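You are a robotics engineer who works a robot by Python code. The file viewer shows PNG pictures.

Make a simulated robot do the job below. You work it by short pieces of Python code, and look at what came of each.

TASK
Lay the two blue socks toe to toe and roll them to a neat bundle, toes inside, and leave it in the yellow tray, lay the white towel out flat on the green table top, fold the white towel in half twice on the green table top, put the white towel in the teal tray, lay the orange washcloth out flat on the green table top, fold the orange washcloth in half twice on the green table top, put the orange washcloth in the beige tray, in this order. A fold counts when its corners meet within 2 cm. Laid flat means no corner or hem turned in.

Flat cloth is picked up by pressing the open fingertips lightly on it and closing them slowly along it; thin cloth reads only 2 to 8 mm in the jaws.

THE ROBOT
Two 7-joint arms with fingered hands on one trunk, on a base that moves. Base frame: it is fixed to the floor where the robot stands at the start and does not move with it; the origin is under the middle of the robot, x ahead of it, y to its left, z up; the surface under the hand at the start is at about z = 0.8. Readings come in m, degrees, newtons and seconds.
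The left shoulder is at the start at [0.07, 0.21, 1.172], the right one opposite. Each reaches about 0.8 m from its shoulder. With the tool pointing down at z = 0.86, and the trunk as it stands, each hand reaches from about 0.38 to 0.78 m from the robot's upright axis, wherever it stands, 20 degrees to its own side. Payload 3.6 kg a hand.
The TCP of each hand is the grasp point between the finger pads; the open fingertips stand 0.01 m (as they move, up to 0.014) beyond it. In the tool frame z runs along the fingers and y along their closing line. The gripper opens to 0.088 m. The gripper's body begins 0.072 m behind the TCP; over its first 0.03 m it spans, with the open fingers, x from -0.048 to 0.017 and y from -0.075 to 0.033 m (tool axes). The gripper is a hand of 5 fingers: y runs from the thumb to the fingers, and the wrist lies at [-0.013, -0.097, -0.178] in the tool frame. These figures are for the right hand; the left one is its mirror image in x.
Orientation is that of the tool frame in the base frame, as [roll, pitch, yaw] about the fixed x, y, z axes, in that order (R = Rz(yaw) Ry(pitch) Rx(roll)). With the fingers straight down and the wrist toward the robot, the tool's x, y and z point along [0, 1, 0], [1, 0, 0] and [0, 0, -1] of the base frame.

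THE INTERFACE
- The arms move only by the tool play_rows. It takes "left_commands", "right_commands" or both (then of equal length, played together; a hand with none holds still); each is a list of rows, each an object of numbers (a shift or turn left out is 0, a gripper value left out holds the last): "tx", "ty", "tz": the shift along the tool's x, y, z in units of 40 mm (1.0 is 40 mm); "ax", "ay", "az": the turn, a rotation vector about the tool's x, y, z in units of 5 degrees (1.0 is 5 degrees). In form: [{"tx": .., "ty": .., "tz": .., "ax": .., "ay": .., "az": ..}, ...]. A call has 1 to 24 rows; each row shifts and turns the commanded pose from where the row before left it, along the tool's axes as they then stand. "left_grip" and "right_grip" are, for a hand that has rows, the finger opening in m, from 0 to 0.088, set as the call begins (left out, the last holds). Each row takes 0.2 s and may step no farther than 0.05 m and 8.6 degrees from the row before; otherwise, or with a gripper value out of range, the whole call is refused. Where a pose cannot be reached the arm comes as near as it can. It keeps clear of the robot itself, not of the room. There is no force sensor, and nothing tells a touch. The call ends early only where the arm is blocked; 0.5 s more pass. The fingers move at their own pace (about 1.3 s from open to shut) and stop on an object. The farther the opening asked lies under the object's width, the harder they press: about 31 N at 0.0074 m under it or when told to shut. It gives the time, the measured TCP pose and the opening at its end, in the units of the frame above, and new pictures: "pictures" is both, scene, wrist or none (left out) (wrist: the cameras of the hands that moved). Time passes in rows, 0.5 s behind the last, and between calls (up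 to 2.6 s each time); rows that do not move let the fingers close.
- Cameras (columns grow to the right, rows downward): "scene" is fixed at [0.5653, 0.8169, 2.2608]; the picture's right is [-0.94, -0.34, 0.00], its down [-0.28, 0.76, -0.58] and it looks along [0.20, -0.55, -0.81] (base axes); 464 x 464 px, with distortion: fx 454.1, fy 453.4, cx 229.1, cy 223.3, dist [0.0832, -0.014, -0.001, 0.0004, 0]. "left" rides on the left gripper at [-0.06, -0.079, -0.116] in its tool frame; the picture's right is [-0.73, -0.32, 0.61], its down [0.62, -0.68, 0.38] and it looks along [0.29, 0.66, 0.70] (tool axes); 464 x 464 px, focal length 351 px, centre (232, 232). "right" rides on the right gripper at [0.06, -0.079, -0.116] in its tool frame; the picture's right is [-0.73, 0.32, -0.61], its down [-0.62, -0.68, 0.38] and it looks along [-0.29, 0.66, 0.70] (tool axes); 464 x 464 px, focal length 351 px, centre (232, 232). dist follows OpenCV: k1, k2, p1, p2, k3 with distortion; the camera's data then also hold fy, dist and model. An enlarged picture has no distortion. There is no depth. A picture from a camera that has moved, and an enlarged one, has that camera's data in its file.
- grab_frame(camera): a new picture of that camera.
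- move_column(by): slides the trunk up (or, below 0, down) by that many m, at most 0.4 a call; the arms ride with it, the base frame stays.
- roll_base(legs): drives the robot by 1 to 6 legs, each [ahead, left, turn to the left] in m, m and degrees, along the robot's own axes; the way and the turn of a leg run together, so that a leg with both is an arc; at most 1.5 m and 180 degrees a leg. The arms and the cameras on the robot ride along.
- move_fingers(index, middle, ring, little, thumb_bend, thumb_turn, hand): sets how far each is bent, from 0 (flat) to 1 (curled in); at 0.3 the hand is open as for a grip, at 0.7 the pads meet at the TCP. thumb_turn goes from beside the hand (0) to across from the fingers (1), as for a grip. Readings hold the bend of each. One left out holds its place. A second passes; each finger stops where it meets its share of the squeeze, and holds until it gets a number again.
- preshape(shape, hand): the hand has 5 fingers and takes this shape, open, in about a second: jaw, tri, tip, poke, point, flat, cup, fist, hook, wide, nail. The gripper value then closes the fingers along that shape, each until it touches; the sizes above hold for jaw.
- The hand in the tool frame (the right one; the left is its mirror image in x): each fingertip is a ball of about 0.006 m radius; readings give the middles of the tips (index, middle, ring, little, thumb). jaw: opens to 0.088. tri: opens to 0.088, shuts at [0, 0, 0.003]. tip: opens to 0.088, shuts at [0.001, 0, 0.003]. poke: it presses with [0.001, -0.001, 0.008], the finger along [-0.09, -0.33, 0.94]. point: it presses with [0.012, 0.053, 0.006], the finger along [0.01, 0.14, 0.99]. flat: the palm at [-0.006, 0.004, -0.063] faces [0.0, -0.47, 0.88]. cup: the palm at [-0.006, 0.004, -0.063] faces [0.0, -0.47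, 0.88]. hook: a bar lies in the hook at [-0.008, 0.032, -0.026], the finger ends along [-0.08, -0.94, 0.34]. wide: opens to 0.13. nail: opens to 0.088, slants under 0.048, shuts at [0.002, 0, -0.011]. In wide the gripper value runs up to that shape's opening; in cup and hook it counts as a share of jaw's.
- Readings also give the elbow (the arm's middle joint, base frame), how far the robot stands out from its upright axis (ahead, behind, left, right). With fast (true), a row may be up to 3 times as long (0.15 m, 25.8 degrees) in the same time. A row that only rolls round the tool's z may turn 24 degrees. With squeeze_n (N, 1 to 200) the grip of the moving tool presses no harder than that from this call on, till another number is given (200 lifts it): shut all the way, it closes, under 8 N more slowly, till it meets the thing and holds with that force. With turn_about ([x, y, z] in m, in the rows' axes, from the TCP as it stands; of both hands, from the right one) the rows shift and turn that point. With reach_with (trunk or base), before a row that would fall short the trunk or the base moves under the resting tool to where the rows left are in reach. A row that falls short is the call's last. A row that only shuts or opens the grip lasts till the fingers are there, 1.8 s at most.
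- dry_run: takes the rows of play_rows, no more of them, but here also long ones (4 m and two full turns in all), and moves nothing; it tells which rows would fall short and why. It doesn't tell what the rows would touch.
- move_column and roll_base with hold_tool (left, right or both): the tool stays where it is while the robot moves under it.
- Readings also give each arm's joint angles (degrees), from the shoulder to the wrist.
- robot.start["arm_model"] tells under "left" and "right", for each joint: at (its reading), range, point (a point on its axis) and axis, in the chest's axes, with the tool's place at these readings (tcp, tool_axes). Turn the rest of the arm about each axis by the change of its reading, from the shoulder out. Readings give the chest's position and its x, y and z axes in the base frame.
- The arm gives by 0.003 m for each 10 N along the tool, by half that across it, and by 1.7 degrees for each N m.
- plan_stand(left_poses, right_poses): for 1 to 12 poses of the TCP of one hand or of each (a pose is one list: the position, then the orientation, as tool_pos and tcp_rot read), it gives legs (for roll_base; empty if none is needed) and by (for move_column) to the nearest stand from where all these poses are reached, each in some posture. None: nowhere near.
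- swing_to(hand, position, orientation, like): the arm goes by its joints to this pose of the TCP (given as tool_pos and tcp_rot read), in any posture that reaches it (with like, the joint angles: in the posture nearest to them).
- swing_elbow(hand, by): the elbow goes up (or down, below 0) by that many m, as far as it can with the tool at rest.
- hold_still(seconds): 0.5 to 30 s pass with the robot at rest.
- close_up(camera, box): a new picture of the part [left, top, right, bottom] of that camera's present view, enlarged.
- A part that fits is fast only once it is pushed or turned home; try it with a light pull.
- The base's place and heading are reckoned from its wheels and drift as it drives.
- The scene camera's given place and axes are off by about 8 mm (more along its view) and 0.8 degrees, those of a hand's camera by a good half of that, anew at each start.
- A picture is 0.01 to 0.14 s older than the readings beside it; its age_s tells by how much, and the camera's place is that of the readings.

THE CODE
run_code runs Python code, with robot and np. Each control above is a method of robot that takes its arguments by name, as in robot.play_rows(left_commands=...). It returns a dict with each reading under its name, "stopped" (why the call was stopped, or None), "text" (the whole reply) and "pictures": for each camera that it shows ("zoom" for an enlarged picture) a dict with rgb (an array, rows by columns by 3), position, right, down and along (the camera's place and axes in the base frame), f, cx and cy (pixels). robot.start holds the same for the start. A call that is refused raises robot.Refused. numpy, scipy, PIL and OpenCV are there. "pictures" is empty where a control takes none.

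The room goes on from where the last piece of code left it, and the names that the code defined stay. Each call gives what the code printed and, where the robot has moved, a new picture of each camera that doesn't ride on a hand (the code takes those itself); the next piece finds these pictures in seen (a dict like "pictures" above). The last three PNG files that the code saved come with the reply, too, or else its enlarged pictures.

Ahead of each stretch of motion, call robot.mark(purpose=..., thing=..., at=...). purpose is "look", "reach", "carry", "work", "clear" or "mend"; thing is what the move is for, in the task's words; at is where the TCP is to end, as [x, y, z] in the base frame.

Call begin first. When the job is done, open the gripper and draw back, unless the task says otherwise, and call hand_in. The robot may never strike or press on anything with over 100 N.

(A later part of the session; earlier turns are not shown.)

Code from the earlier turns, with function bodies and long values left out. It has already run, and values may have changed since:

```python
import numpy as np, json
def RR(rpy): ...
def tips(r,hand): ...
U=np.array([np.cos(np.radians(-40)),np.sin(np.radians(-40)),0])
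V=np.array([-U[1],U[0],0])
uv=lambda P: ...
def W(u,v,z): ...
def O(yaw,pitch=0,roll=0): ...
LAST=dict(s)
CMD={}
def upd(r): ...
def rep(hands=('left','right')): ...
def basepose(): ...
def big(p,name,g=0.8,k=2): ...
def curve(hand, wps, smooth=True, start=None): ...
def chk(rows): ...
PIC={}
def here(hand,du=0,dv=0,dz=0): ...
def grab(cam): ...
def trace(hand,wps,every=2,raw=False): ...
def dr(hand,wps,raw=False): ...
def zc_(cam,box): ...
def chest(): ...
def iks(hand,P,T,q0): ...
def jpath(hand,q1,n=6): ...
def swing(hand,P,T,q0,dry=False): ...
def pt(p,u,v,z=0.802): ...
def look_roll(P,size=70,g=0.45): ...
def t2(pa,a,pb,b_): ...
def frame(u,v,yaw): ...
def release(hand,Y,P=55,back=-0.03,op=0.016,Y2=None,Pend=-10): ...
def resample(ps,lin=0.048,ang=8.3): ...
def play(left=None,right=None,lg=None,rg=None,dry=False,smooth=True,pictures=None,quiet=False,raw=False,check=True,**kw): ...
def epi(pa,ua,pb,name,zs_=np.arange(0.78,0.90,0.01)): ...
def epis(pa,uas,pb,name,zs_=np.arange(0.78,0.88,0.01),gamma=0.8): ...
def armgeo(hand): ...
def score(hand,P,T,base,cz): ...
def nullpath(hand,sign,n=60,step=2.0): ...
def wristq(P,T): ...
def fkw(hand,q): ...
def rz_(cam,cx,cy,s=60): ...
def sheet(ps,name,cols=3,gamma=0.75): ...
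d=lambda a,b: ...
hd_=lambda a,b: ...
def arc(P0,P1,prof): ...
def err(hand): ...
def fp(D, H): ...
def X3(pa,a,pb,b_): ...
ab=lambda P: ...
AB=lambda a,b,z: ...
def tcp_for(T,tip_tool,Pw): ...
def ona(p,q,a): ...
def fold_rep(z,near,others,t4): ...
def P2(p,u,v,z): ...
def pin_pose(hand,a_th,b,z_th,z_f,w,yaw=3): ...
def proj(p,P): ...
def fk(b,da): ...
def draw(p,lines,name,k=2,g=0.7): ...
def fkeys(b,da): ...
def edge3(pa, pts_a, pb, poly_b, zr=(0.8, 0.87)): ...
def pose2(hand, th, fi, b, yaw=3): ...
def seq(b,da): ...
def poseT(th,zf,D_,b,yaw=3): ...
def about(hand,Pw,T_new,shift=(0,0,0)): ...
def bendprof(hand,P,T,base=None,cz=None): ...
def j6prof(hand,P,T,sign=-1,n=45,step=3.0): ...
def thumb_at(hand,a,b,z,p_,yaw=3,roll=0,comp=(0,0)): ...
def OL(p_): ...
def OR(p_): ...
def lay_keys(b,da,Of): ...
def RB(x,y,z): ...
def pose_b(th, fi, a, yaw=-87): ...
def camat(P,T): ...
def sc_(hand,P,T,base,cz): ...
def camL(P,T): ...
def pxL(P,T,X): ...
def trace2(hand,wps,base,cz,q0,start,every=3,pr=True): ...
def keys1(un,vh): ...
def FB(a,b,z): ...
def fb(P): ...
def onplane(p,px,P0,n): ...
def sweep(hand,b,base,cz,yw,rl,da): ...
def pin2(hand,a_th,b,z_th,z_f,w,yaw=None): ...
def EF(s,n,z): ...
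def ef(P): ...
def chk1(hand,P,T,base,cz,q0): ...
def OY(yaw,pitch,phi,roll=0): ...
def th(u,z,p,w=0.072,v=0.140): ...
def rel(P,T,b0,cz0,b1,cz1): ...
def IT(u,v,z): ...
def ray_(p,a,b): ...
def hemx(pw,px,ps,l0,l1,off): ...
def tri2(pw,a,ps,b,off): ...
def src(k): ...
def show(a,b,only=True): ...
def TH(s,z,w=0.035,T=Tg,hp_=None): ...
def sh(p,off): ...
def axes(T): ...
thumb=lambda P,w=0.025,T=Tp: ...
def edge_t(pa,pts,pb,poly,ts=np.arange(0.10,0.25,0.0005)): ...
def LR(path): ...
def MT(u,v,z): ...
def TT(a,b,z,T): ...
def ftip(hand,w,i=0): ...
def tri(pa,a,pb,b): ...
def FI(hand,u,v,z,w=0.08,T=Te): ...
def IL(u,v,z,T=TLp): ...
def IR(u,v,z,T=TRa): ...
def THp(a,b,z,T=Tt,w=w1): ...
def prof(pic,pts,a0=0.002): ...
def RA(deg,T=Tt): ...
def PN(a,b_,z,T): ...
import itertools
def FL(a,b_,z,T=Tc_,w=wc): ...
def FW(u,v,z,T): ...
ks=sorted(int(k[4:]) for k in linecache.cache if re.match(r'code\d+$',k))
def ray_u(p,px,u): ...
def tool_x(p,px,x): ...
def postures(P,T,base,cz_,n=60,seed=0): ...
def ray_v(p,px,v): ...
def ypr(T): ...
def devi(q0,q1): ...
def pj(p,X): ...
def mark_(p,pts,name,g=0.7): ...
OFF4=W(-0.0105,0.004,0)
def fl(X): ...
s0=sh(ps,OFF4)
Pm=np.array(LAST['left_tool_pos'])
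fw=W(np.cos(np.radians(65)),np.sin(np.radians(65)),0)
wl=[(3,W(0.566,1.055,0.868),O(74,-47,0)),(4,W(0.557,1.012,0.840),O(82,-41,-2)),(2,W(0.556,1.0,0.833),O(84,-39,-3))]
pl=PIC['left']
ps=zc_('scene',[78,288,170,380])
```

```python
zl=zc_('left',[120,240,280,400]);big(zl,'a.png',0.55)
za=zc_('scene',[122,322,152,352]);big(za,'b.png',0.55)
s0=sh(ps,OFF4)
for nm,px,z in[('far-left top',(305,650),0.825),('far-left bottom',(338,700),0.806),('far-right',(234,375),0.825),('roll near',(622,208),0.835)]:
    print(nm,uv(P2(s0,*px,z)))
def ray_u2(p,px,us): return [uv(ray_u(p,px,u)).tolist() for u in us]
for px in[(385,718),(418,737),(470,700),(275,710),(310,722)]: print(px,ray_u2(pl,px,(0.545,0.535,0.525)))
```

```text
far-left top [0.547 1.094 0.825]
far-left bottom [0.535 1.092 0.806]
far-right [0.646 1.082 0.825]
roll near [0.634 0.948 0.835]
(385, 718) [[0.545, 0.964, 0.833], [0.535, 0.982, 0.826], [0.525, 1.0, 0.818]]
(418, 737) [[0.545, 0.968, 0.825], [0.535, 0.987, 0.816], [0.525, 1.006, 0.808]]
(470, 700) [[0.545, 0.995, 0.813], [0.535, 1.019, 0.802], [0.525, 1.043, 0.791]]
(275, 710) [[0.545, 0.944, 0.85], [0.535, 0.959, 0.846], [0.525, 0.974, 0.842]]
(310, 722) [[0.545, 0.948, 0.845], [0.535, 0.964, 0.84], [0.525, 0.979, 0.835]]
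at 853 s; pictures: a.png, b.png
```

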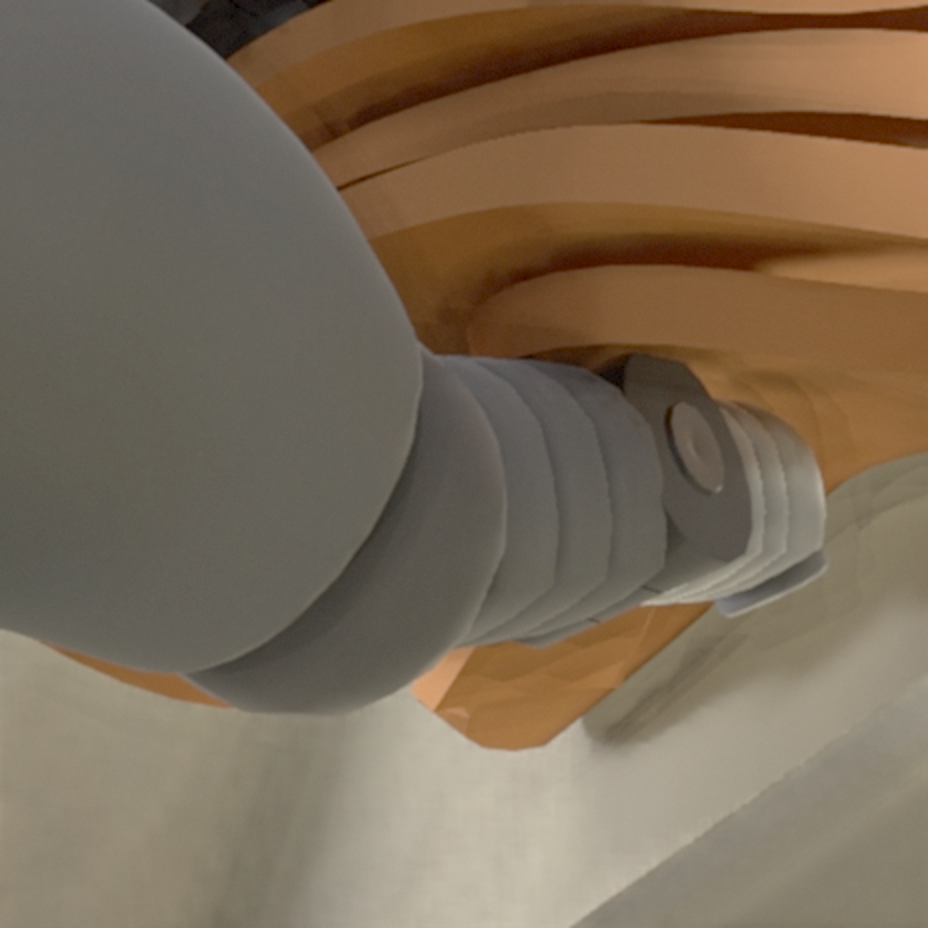

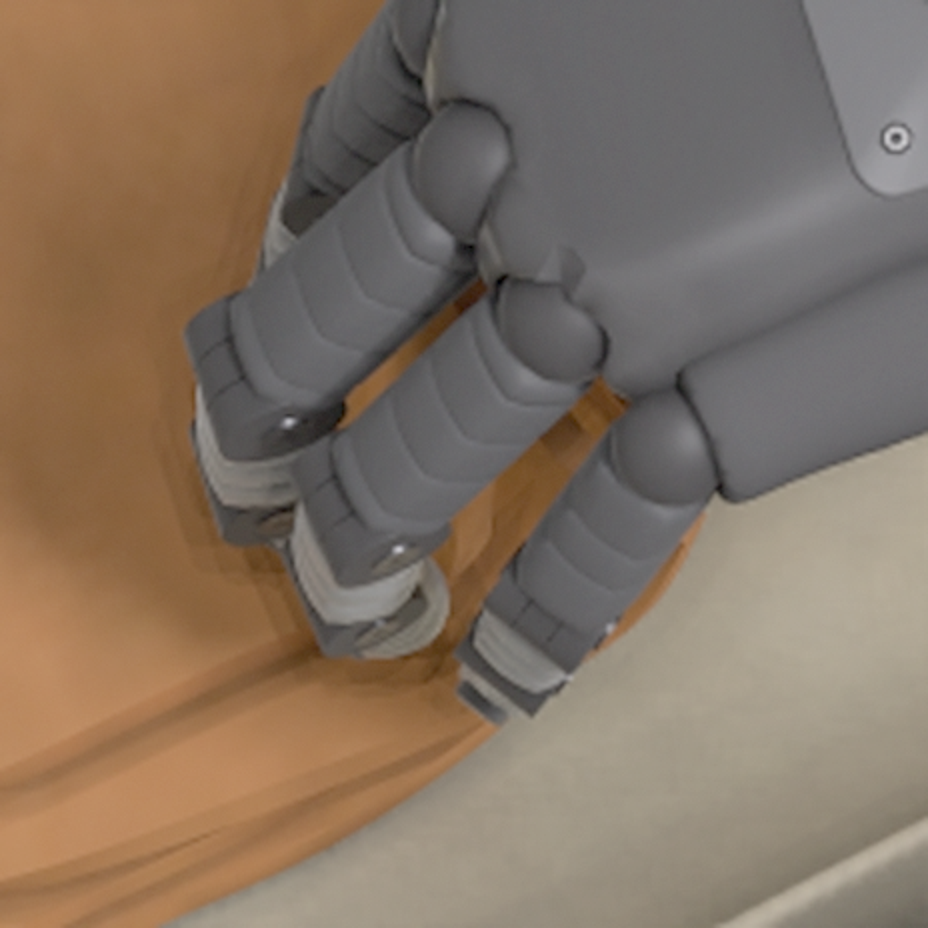

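```python
print(np.array(LAST['left_fingertips']).round(4))
th26=np.array([-0.001,-0.0195,0.006]);mi26=np.array([0.009,0.0195,0.0065])
for yw in(84,76,68):
    T1=O(84,-38,-2);T2=O((84+yw)/2,-27,-1);T3=O(yw,-14,0)
    Th=W(0.556,0.984,0.8185)
    wl=[(2,tcp_for(T1,th26,Th),T1),(2,tcp_for(T2,th26,Th),T2),(3,tcp_for(T3,th26,Th+W(0,0,0.0005)),T3)]
    print(yw,[uv(P).tolist() for _,P,T in wl],'finger',uv(wl[-1][1]+T3@mi26),'thumb end',uv(wl[-1][1]+T3@np.array([0,-0.05,0.001])))
    trace('left',wl,7);play(left=wl,dry=True)
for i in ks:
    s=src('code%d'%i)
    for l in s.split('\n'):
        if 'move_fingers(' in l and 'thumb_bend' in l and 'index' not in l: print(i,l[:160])
```

```text
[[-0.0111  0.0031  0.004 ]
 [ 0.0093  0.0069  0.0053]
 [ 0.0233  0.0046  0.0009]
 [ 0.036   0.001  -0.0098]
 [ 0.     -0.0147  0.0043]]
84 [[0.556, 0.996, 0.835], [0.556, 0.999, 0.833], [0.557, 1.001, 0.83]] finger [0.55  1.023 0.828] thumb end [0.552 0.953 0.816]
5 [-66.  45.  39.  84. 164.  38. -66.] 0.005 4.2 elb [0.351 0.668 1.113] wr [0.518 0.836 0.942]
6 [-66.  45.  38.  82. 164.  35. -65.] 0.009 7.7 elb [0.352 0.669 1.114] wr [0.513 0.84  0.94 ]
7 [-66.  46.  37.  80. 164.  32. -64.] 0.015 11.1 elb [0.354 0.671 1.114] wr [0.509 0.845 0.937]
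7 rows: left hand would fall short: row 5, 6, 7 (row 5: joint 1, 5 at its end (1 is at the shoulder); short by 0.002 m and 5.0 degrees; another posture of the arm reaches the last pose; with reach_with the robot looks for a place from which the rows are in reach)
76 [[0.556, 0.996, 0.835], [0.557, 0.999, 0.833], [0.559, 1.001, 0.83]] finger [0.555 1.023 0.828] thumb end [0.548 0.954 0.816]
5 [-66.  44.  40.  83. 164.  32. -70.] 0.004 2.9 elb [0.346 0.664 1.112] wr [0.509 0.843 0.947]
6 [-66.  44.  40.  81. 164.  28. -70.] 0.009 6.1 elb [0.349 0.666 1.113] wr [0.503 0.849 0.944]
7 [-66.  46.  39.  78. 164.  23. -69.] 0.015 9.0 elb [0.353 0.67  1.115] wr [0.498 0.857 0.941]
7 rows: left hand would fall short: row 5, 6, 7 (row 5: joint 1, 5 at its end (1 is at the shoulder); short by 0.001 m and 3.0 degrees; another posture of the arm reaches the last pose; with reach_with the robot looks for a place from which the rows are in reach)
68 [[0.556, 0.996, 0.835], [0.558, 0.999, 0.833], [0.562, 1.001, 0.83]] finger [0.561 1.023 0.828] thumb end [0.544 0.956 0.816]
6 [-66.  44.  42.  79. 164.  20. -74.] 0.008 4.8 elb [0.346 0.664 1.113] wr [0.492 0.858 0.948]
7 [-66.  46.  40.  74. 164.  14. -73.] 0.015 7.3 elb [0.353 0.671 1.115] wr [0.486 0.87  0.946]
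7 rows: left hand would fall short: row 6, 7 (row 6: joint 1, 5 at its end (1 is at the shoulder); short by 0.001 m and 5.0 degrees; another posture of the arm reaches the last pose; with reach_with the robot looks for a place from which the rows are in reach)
at 853 s; pictures: scene
```

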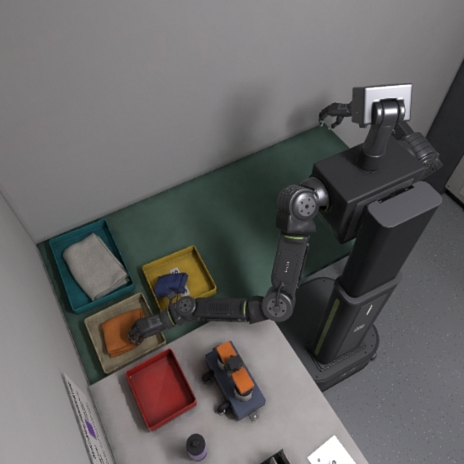

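```python
ix26=np.array([-0.006,0.0185,0.0062])
for yw,pt_,ro in[(84,-15,15),(84,-15,22),(78,-15,28),(90,-15,15),(84,-18,18),(74,-16,34)]:
    T1=O(84,-38,0);T2=O((84+yw)/2,-28,ro*0.6);T3=O(yw,pt_,ro)
    Th=W(0.556,0.984,0.8185)
    wl=[(2,tcp_for(T1,th26,Th),T1),(3,tcp_for(T2,th26,Th),T2),(3,tcp_for(T3,th26,Th),T3)]
    o=trace2('left',wl,basepose(),1.219,LAST['left_joint angles'],CMD['left'],pr=False)
    print(yw,pt_,ro,o[-1][0].round(0),round(o[-1][2],1),o[-1][3],'index',uv(wl[-1][1]+T3@ix26),'thumb end',uv(wl[-1][1]+T3@np.array([0,-0.05,0.001])))
    play(left=wl,dry=True)
```

```text
84 -15 15 [  -3.   21.   77.   82.  164.   51. -172.] 3.0 [0.52  0.573 0.942] index [0.567 1.02  0.827] thumb end [0.551 0.954 0.816]
8 rows: left hand would fall short: row 6, 7, 8 (row 6: joint 5 at its end (1 is at the shoulder); short by 0.002 m and 5.0 degrees; another posture of the arm reaches the last pose; with reach_with the robot looks for a place from which the rows are in reach)
84 -15 22 [  -9.   23.   71.   81.  164.   53. -168.] 0.0 [0.495 0.581 0.948] index [0.568 1.02  0.826] thumb end [0.551 0.954 0.816]
8 rows: left hand would fall short: row 6, 7, 8 (row 6: joint 5 at its end (1 is at the shoulder); short by 0.001 m and 5.0 degrees; another posture of the arm reaches the last pose; with reach_with the robot looks for a place from which the rows are in reach)
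78 -15 28 [ -11.   22.   69.   82.  164.   51. -172.] 0.2 [0.484 0.58  0.948] index [0.572 1.018 0.825] thumb end [0.547 0.954 0.816]
8 rows: left hand would fall short: row 6, 7, 8 (row 6: joint 5 at its end (1 is at the shoulder); short by 0.001 m and 5.0 degrees; another posture of the arm reaches the last pose; with reach_with the robot looks for a place from which the rows are in reach)
90 -15 15 [  -6.   22.   75.   81.  164.   54. -165.] 0.0 [0.507 0.581 0.946] index [0.563 1.021 0.827] thumb end [0.554 0.953 0.816]
8 rows: left hand would fall short: row 6, 7, 8 (row 6: joint 5 at its end (1 is at the shoulder); short by 0.001 m and 5.0 degrees; another posture of the arm reaches the last pose; with reach_with the robot looks for a place from which the rows are in reach)
84 -18 18 [  -5.   19.   76.   83.  164.   48. -172.] 1.2 [0.51  0.567 0.939] index [0.568 1.019 0.828] thumb end [0.55  0.954 0.814]
8 rows: left hand would fall short: row 6, 7 (row 6: joint 5 at its end (1 is at the shoulder); short by 0.001 m and 4.0 degrees; another posture of the arm reaches the last pose; with reach_with the robot looks for a place from which the rows are in reach)
74 -16 34 [ -21.   25.   60.   83.  164.   51. -164.] 0.0 [0.447 0.59  0.963] index [0.576 1.016 0.824] thumb end [0.545 0.955 0.816]
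8 rows: every row is in reach
at 853 s; pictures: scene
```

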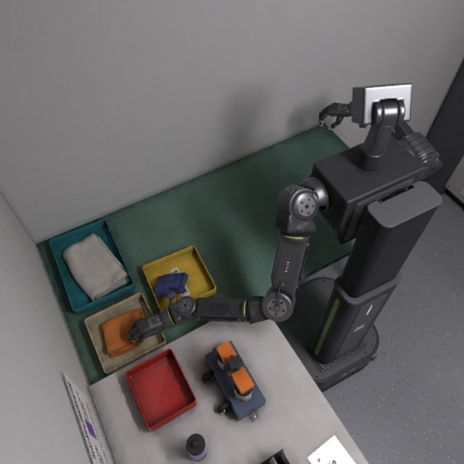

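```python
th26=np.array([0.0,-0.0192,0.0035]);ix26=np.array([-0.006,0.0190,0.0038])
T1=O(84,-38,2);T2=O(80,-28,21);T3=O(75,-17.5,33)
P1=tcp_for(T1,th26,W(0.555,0.986,0.820));P2_=tcp_for(T2,th26,W(0.555,0.984,0.821),);P3=tcp_for(T3,ix26,W(0.573,1.017,0.8275))
wl=[(2,P1,T1),(3,P2_,T2),(3,P3,T3)]
print('thumb',uv(P3+T3@th26),'end',uv(P3+T3@np.array([0,-0.055,-0.001])))
print('cam',[uv(P+T@np.array([-0.065,-0.09,-0.128])).tolist() for P,T in curve('left',wl)])
if play(left=wl,dry=True):
    robot.mark(purpose='carry',thing='orange washcloth',at=list(map(float,P3)))
    r=play(left=wl,lg=0.026,squeeze_n=200,pictures='wrist')
    print([uv(t).tolist() for t in tips(LAST,'left')])
    pl=PIC['left'];big(pl,'l.png',0.6)
    ps=zc_('scene',[78,288,170,380]);big(ps,'s.png',0.7)
```

```text
thumb [0.553 0.985 0.821] end [0.54  0.951 0.816]
cam [[0.605, 0.843, 0.879], [0.607, 0.843, 0.878], [0.612, 0.844, 0.878], [0.618, 0.845, 0.877], [0.622, 0.846, 0.875], [0.626, 0.848, 0.875], [0.629, 0.85, 0.874], [0.633, 0.852, 0.873]]
8 rows: every row is in reach
t 855.0 stopped None base [0.46  0.227 0.1  ] chest z 1.2184
  left [0.564  0.9999 0.8292] (75, 15, 33) err mm [ 2.  -0.1  0.2] w 0.0267 q [-22, 24, 61, 83, 164, 49, -163] elb [0.446 0.586 0.964] bend [0.58, 0.58, 0.58, 0.58, 0.58, 1.0] tipz [0.8286 0.8364 0.8465 0.8621 0.8221]
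[[0.574, 1.017, 0.829], [0.563, 1.02, 0.836], [0.553, 1.022, 0.846], [0.548, 1.022, 0.862], [0.555, 0.984, 0.822]]
at 855 s; pictures: scene, l.png, s.png
```

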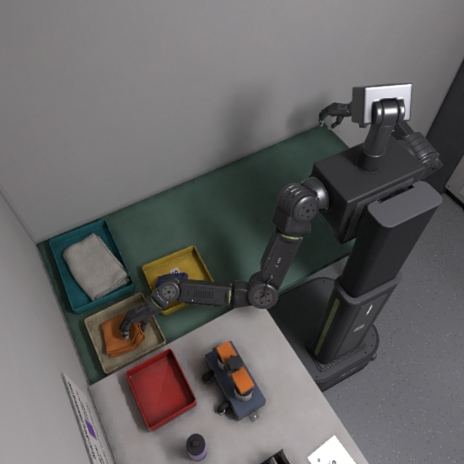

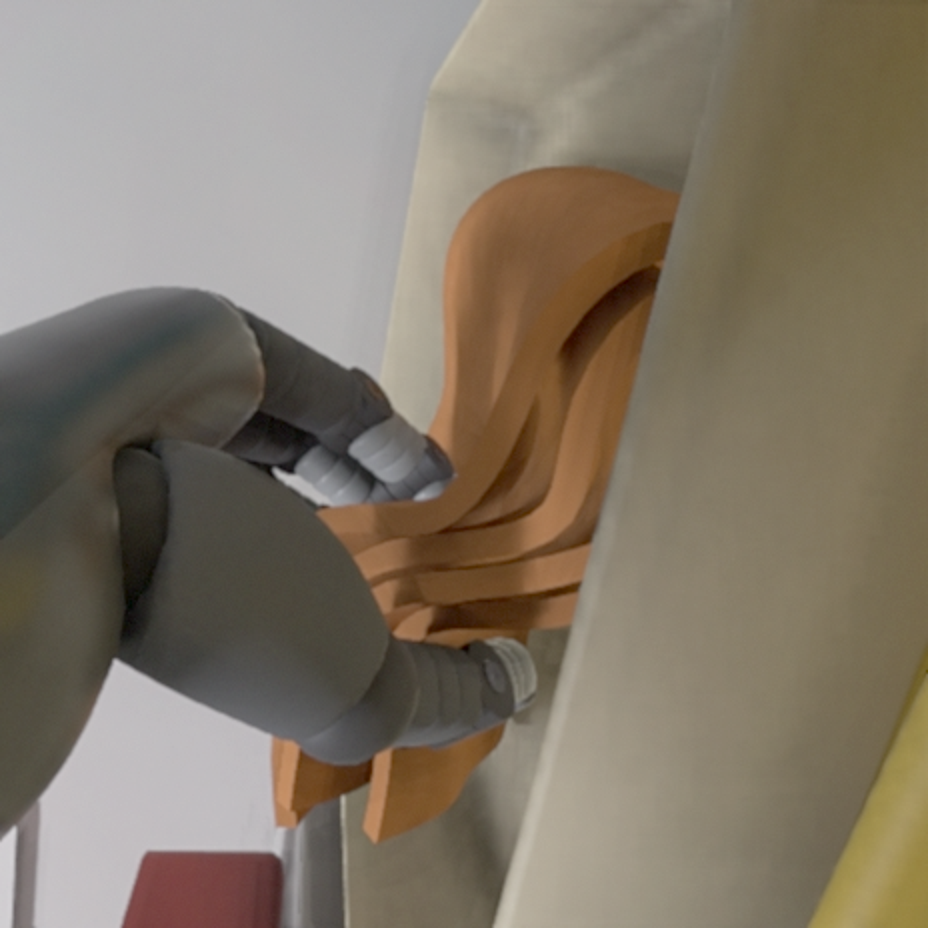

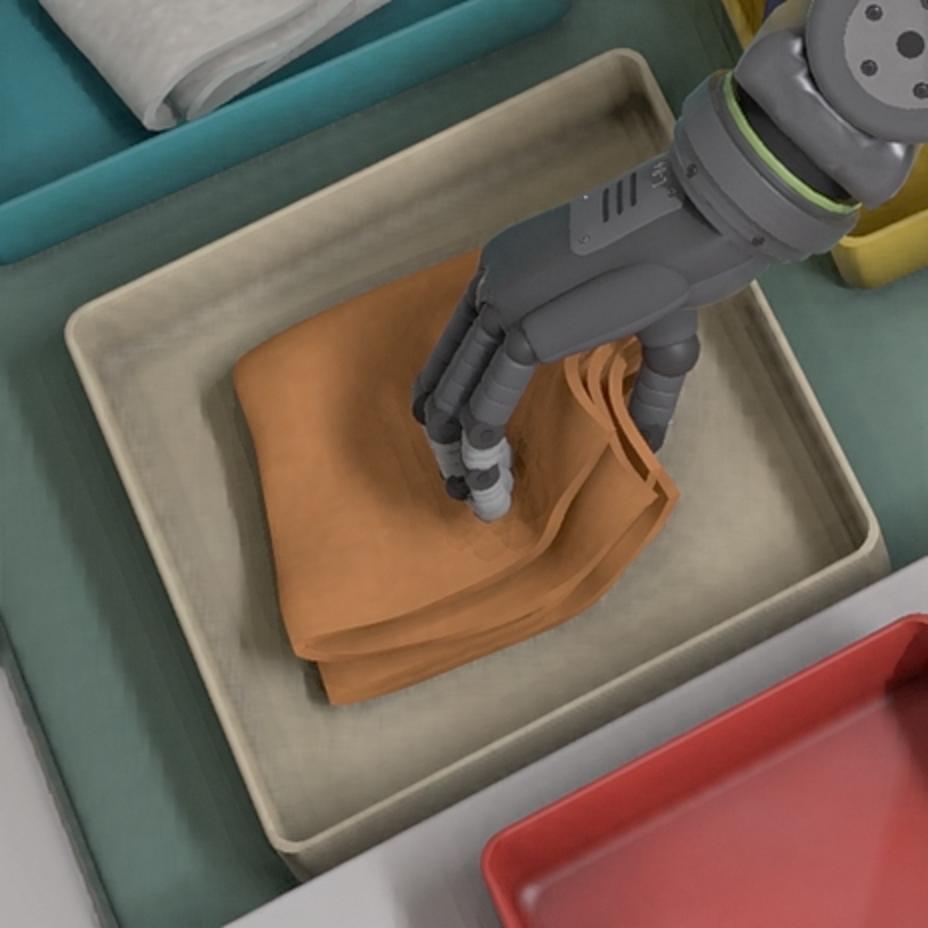

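```python
robot.mark(purpose='clear',thing='orange washcloth',at=list(map(float,here('left',0,0,-0.003))))
r=play(left=[(1,here('left',0,0,-0.003),CMD['left'][1])],quiet=True)
r=upd(robot.move_fingers(thumb_bend=0.27,hand='left'));rep(('left',))
print([uv(t).tolist() for t in tips(LAST,'left')])
pl=grab('left');big(pl,'l.png',0.6)
ps=zc_('scene',[100,305,160,365]);big(ps,'s.png',0.7)
```

```text
t 856.5 stopped None base [0.46  0.227 0.1  ] chest z 1.2184
  left [0.5644 0.9985 0.8255] (75, 15, 33) err mm [ 2.4 -1.5 -0.5] w 0.056 q [-22, 24, 61, 82, 164, 49, -162] elb [0.443 0.585 0.963] bend [0.58, 0.58, 0.58, 0.58, 0.36, 1.0] tipz [0.8248 0.8327 0.8428 0.8585 0.816 ]
[[0.575, 1.016, 0.825], [0.564, 1.018, 0.833], [0.553, 1.021, 0.843], [0.549, 1.021, 0.858], [0.54, 0.955, 0.816]]
at 857 s; pictures: scene, l.png, s.png
```

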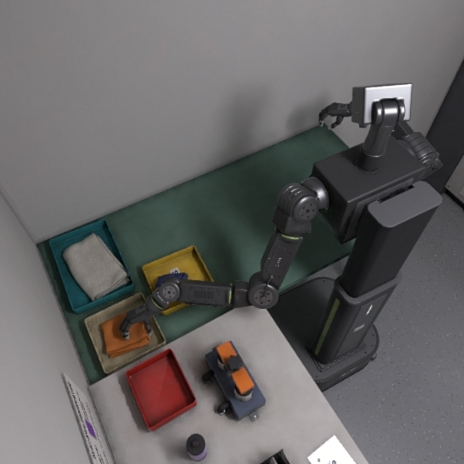

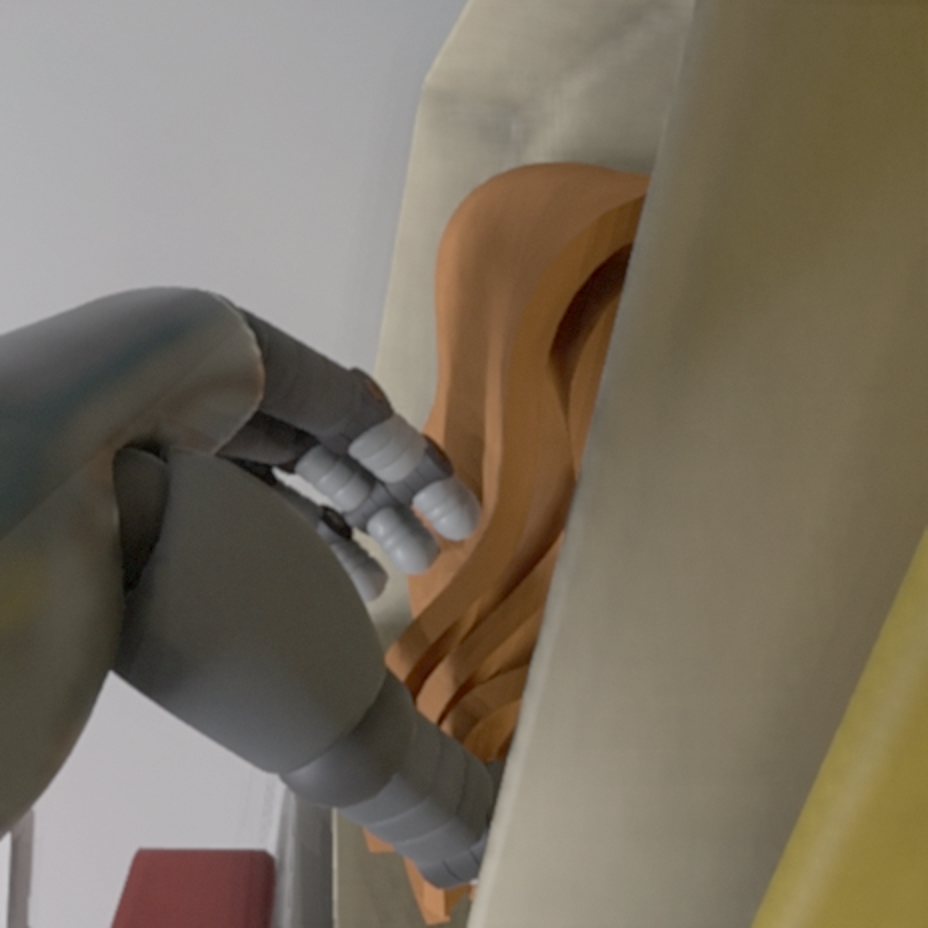

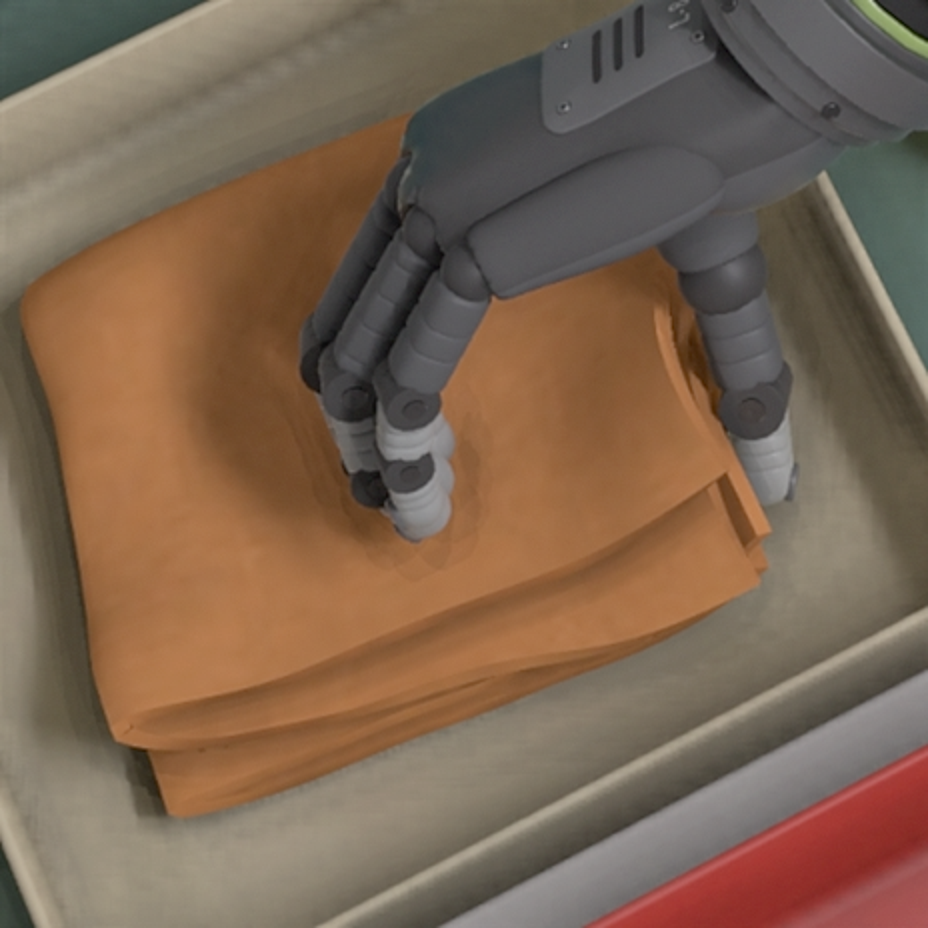

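```python
r=upd(robot.hold_still(seconds=0.5));rep(('left',))
print([uv(t).tolist() for t in tips(LAST,'left')])
pl=grab('left');big(pl,'l.png',0.6)
ps=zc_('scene',[100,305,160,365]);big(ps,'s.png',0.7)
za=zc_('scene',[136,326,158,348]);big(za,'b.png',0.7)
```

```text
t 857.0 stopped None base [0.46  0.227 0.1  ] chest z 1.2184
  left [0.5644 0.9985 0.8255] (75, 15, 33) err mm [ 2.4 -1.5 -0.5] w 0.0563 q [-22, 24, 61, 82, 164, 49, -162] elb [0.443 0.585 0.963] bend [0.58, 0.58, 0.58, 0.58, 0.36, 1.0] tipz [0.8248 0.8327 0.8428 0.8585 0.816 ]
[[0.575, 1.016, 0.825], [0.564, 1.018, 0.833], [0.553, 1.021, 0.843], [0.549, 1.021, 0.858], [0.54, 0.955, 0.816]]
at 857 s; pictures: scene, l.png, s.png, b.png
```

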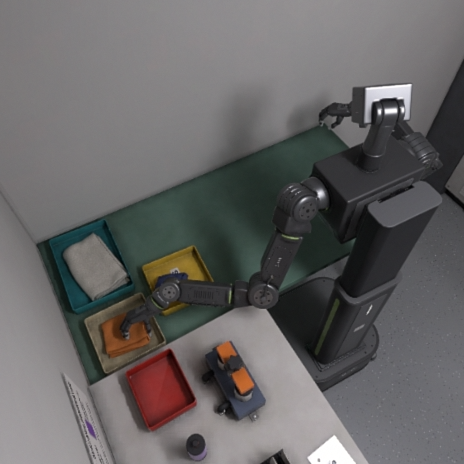

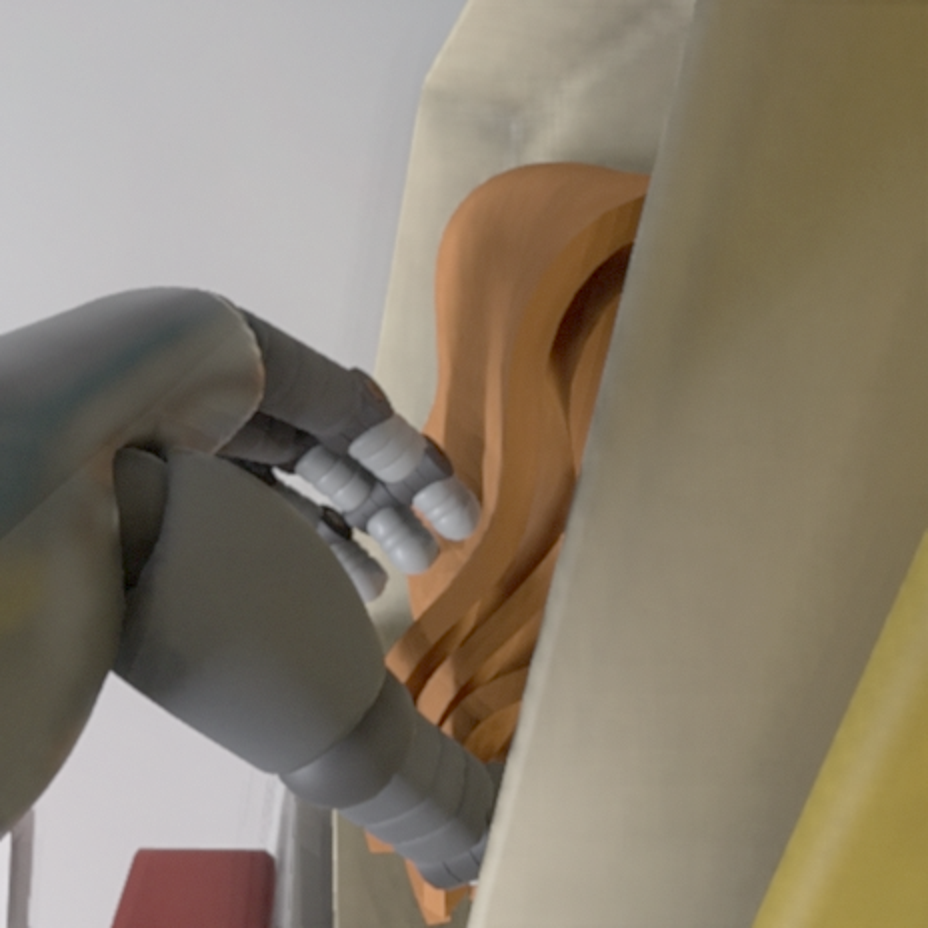

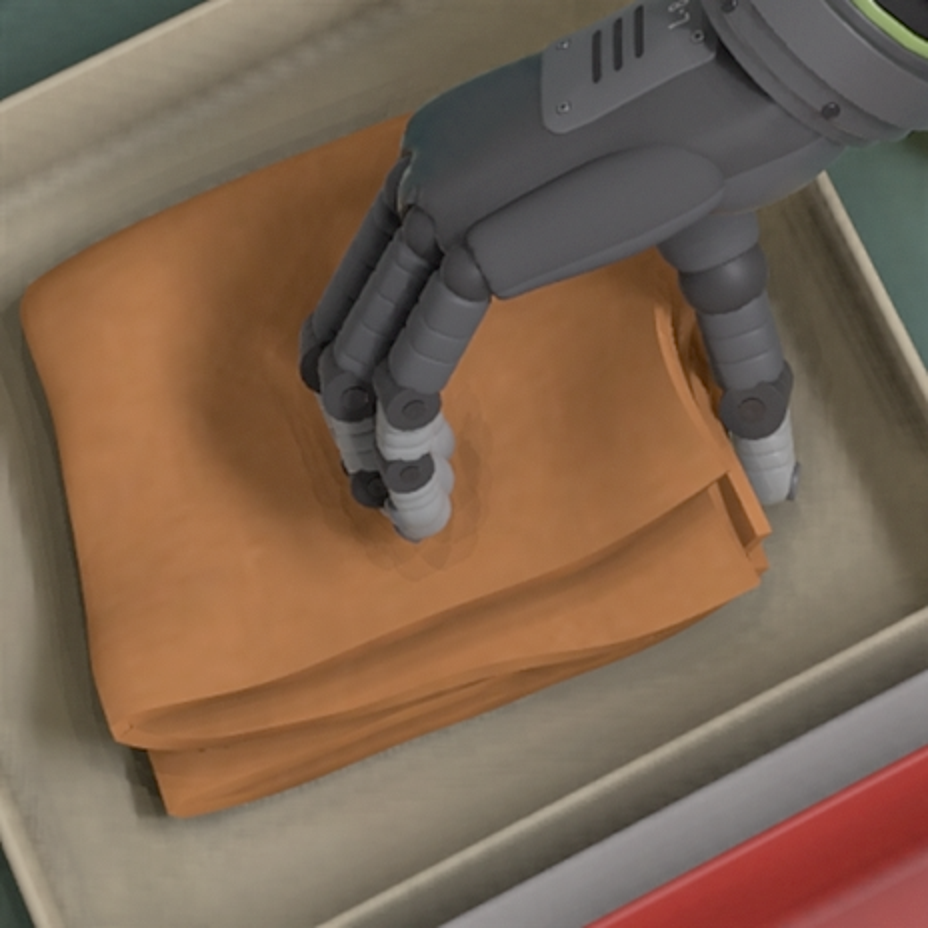

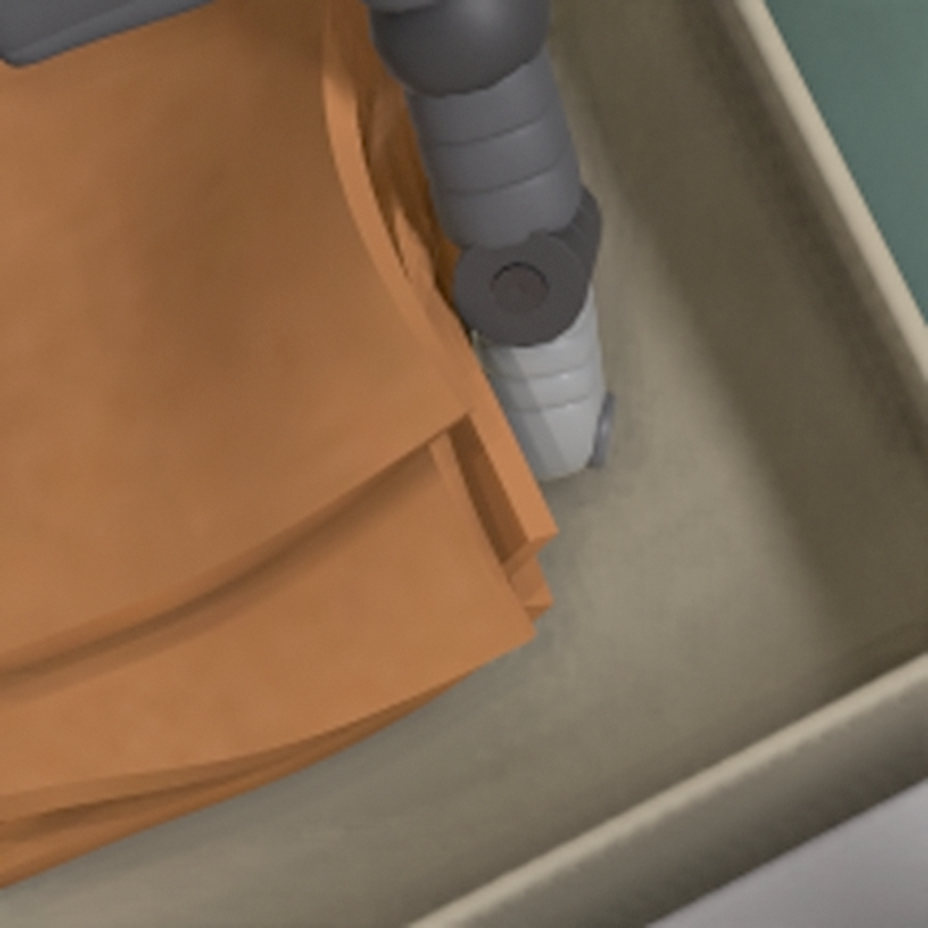

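```python
r=upd(robot.move_fingers(thumb_bend=0.2,hand='left'));rep(('left',))
print(r['text'][:600])
print([uv(t).tolist() for t in tips(LAST,'left')],np.array(LAST['left_fingertips'])[4])
pl=grab('left');big(pl,'l.png',0.6)
ps=zc_('scene',[100,305,160,365]);big(ps,'s.png',0.7)
za=zc_('scene',[136,326,158,348]);big(za,'b.png',0.7)
```

```text
t 857.9 stopped None base [0.46  0.227 0.1  ] chest z 1.2184
  left [0.5644 0.9985 0.8255] (75, 15, 33) err mm [ 2.4 -1.5 -0.5] w 0.0612 q [-22, 24, 61, 82, 164, 49, -162] elb [0.443 0.585 0.963] bend [0.58, 0.58, 0.58, 0.58, 0.15, 1.0] tipz [0.8248 0.8327 0.8428 0.8585 0.8162]
time: 857.9
left_tool_pos: [1.0742, 0.4021, 0.8255]
left_tcp_rot: [162.6, -33.1, 125.0]
left_width: 0.0612
left_shape: fingers
left_bend: [0.58, 0.58, 0.58, 0.58, 0.15, 1.0]
left_fingertips: [[-0.0049, 0.0195, 0.0036], [0.0088, 0.0191, 0.003], [0.0233, 0.0192, 0.0003], [0.0357, 0.0215, -0.0101], [0.0053, -0.0559, -0.0023]]
left_joint angles: [-21.6, 24.4, 60.8, 82.5, 163.8, 48.8, -162.2]
left_elbow: [0.7158, 0.1632, 0.9632]
right_tool_pos: [0.7223, -0.5487, 1.04]
right_tcp_rot: [159.9, 0.2, 94.6]
right_width: 0.0197
right_shape: jaw
right_bend: [0.61, 0.61, 0.61, 0.61, 0.61, 1.0]
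right_fingert
[[0.575, 1.016, 0.825], [0.564, 1.018, 0.833], [0.553, 1.021, 0.843], [0.549, 1.021, 0.858], [0.538, 0.95, 0.816]] [ 0.0053 -0.0559 -0.0023]
at 858 s; pictures: scene, l.png, s.png, b.png
```

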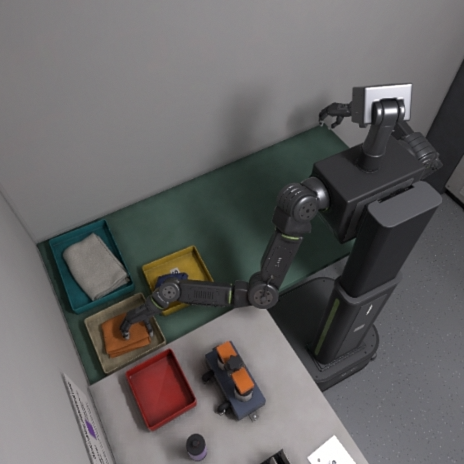

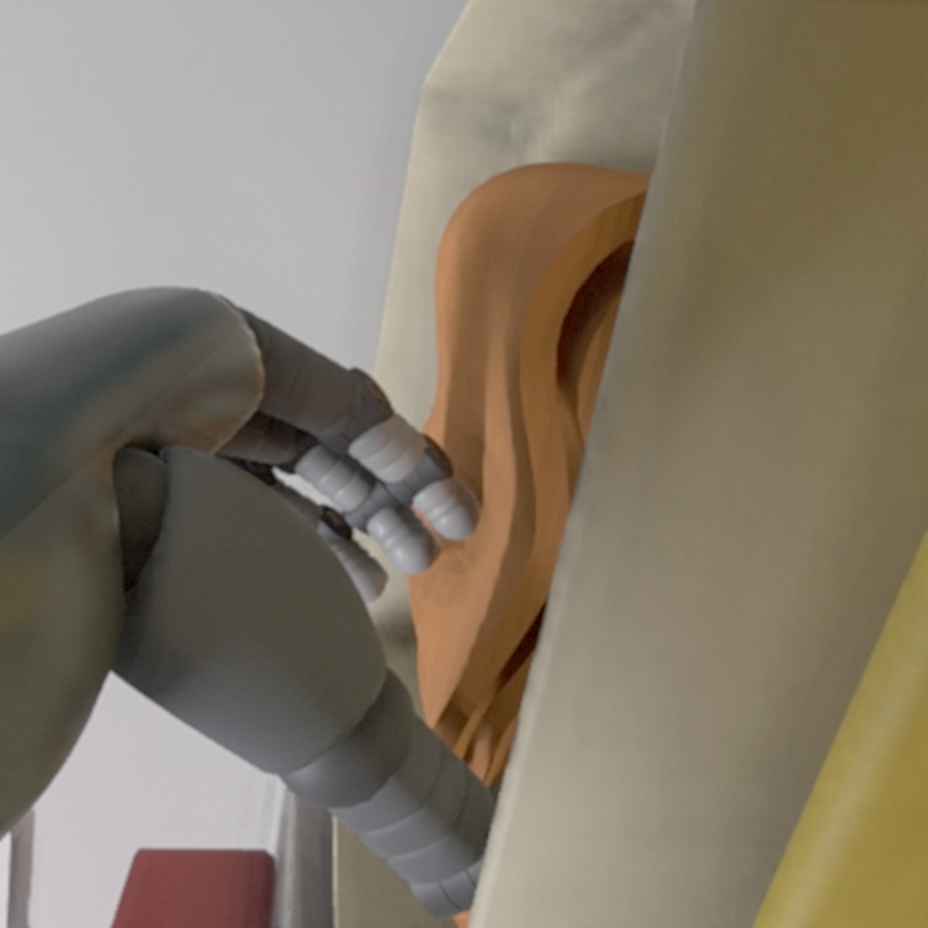

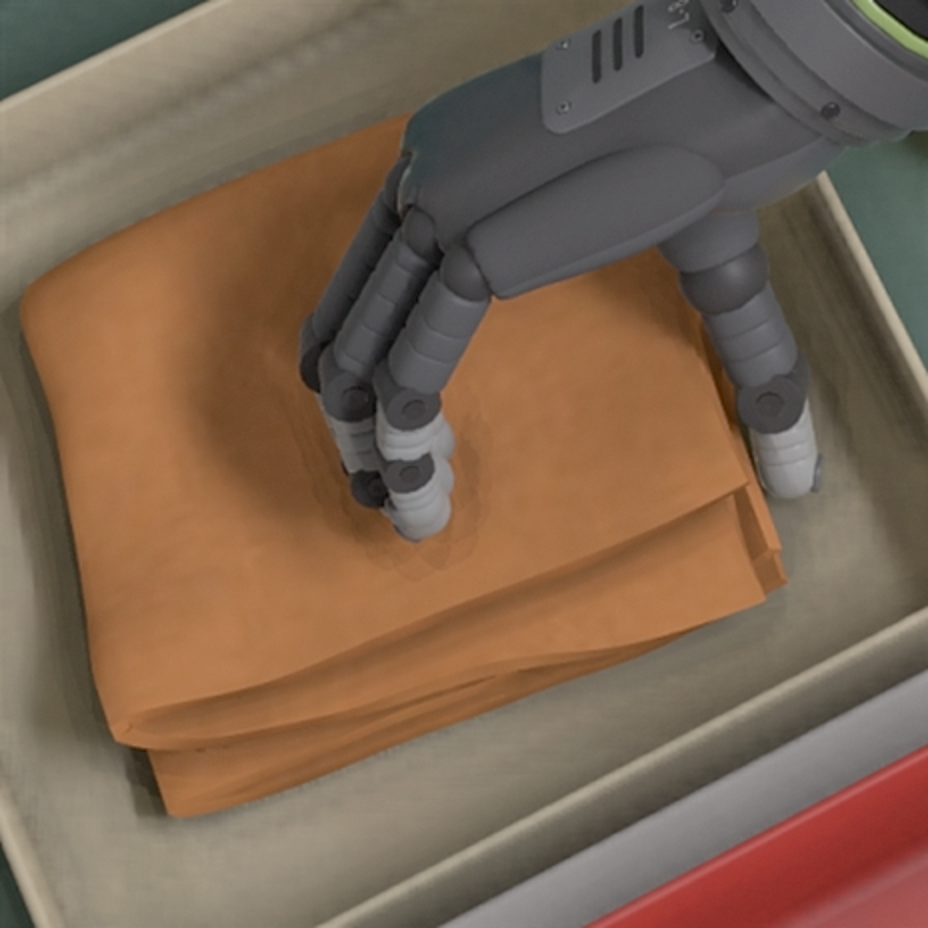

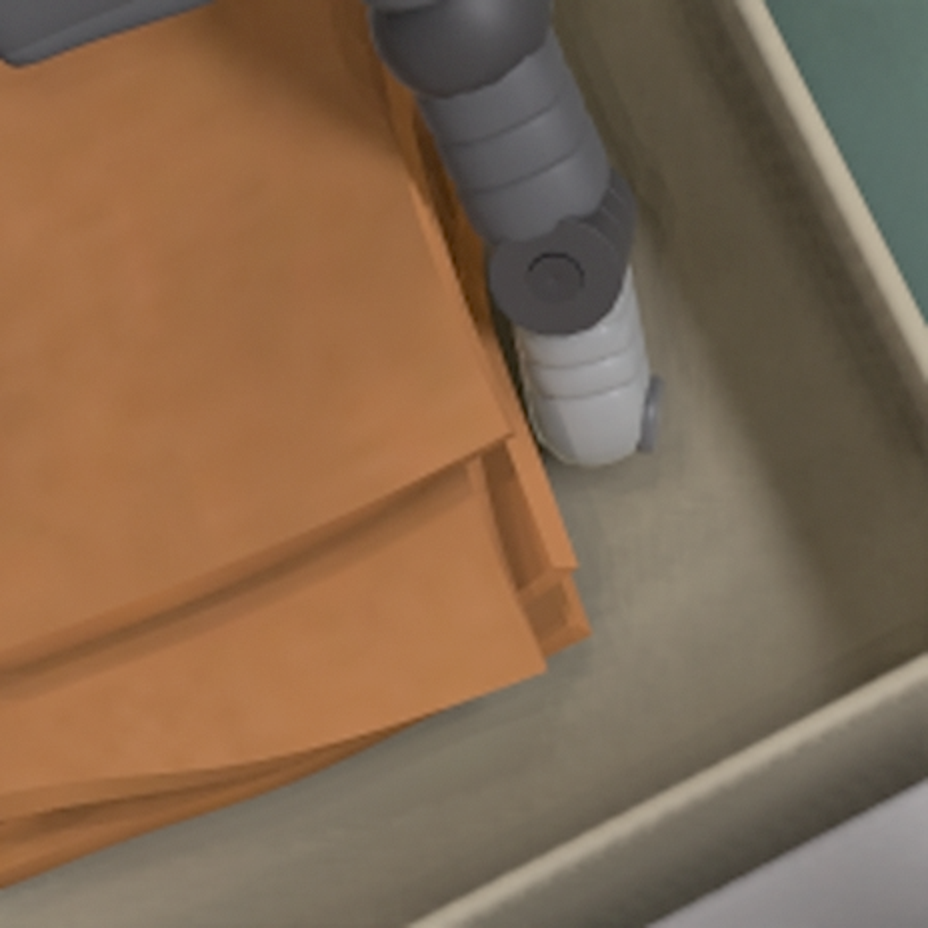

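```python
sa_=sh(za,OFF4)
C4={n:P2(sa_,*p,z) for n,p,z in[('bot',(584,626),0.8055),('3rd',(568,566),0.811),('2nd',(543,660),0.8165),('top',(510,438),0.8225)]}
print({k:uv(v).tolist() for k,v in C4.items()})
for p,q in itertools.combinations(C4,2): dd=C4[p]-C4[q];print(p,q,'xy %.1f  3D %.1f mm'%(1000*np.linalg.norm(dd[:2]),1000*np.linalg.norm(dd)))
s0=sh(ps,OFF4)
print('top hem',[uv(P2(s0,*p,0.824)).tolist() for p in[(130,712),(300,660),(450,603),(600,545),(745,485)]])
print('2nd hem',[uv(P2(s0,*p,0.818)).tolist() for p in[(150,748),(300,722),(480,668),(620,650),(765,598)]])
print('bot hem',[uv(P2(s0,*p,0.805)).tolist() for p in[(175,815),(330,770),(480,712),(620,660)]])
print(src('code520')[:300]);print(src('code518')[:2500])
```

```text
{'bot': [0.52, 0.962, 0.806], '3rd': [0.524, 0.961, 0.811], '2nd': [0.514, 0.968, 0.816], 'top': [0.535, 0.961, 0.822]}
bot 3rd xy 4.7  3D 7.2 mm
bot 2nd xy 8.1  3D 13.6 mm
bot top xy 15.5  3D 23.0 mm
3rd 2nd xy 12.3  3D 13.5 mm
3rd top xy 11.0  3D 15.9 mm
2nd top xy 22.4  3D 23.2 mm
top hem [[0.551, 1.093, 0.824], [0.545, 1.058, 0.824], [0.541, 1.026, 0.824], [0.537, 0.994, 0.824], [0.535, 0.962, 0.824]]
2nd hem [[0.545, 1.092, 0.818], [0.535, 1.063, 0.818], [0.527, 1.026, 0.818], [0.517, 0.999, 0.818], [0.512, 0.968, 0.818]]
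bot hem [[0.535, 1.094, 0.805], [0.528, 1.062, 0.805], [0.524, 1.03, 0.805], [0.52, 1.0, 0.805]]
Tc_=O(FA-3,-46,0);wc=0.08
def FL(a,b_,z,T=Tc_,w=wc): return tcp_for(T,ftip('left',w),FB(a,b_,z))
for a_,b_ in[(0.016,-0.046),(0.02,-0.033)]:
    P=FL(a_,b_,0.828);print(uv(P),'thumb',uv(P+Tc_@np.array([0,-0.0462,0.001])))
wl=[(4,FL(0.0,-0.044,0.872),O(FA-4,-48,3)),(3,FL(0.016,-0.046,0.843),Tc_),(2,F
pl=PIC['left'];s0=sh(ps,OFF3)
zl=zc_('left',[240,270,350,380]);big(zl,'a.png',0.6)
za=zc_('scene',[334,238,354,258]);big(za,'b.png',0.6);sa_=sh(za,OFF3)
at 858 s; pictures: none, as the robot has not moved
```

```python
def campx(P,T,X):
    C=P+T@np.array([-0.06,-0.079,-0.116]);dd=T.T@(X-C)
    r_,d_,a_=np.array([-0.73,-0.32,0.61]),np.array([0.62,-0.68,0.38]),np.array([0.29,0.66,0.70])
    return [round(2*(232+351*(dd@r_)/(dd@a_))),round(2*(232+351*(dd@d_)/(dd@a_)))],uv(C).tolist()
P0,T0=CMD['left']
for dP,T in[((0,-0.003,0.05),O(80,-19,33)),((0.0,0.0,0.055),O(85,-20,30)),((0.01,-0.01,0.06),O(85,-22,28)),((0,0,0.06),O(75,-22,33))]:
    wl=[(1,P0+W(0,-0.003,0.008),T0),(3,P0+W(*dP),T)]
    print(dP,[campx(wl[-1][1],T,W(*X))[0] for X in[(0.65,0.947,0.82),(0.62,0.95,0.838),(0.58,0.955,0.815),(0.52,0.962,0.81)]],campx(wl[-1][1],T,P0)[1])
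    play(left=wl,dry=True)
```

```text
(0, -0.003, 0.05) [[1125, 255], [886, 446], [881, 674], [758, 888]] [0.637, 0.87, 0.914]
4 rows: every row is in reach
(0.0, 0.0, 0.055) [[1235, 346], [954, 519], [909, 729], [756, 911]] [0.645, 0.878, 0.922]
4 rows: every row is in reach
(0.01, -0.01, 0.06) [[1134, 418], [897, 556], [864, 744], [726, 914]] [0.651, 0.866, 0.927]
4 rows: every row is in reach
(0, 0, 0.06) [[1160, 226], [943, 417], [949, 670], [830, 925]] [0.621, 0.863, 0.919]
4 rows: left hand would fall short: row 4 (row 4: joint 5, 7 at its end (1 is at the shoulder); short by 0.023 m and 2.0 degrees; another posture of the arm reaches the last pose; with reach_with the robot looks for a place from which the rows are in reach)
at 858 s; pictures: scene
```

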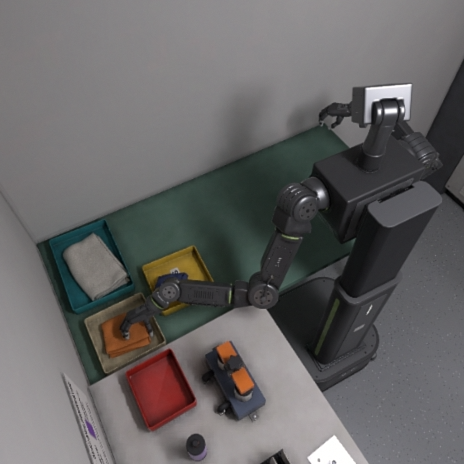

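```python
zl=zc_('left',[200,70,400,270]);big(zl,'a.png',0.5)
zl2=zc_('left',[170,240,370,440]);big(zl2,'b.png',0.5)
def hemz(p,px):
    # near hem lies about on the line v=0.962-0.12*(u-0.535)
    C,dv=ray_(p,*px);n=V+0.12*U;t=(0.962+0.12*0.535-C@n)/(dv@n);return uv(C+t*dv).tolist()
for px in[(645,195),(590,225),(545,280),(528,370),(535,480),(515,580),(470,660),(437,718)]: print(px,hemz(pl,px))
```

```text
(645, 195) [0.641, 0.949, 0.83]
(590, 225) [0.636, 0.95, 0.835]
(545, 280) [0.629, 0.951, 0.838]
(528, 370) [0.619, 0.952, 0.838]
(535, 480) [0.604, 0.954, 0.833]
(515, 580) [0.589, 0.956, 0.832]
(470, 660) [0.575, 0.957, 0.835]
(437, 718) [0.563, 0.959, 0.837]
at 858 s; pictures: a.png, b.png
```

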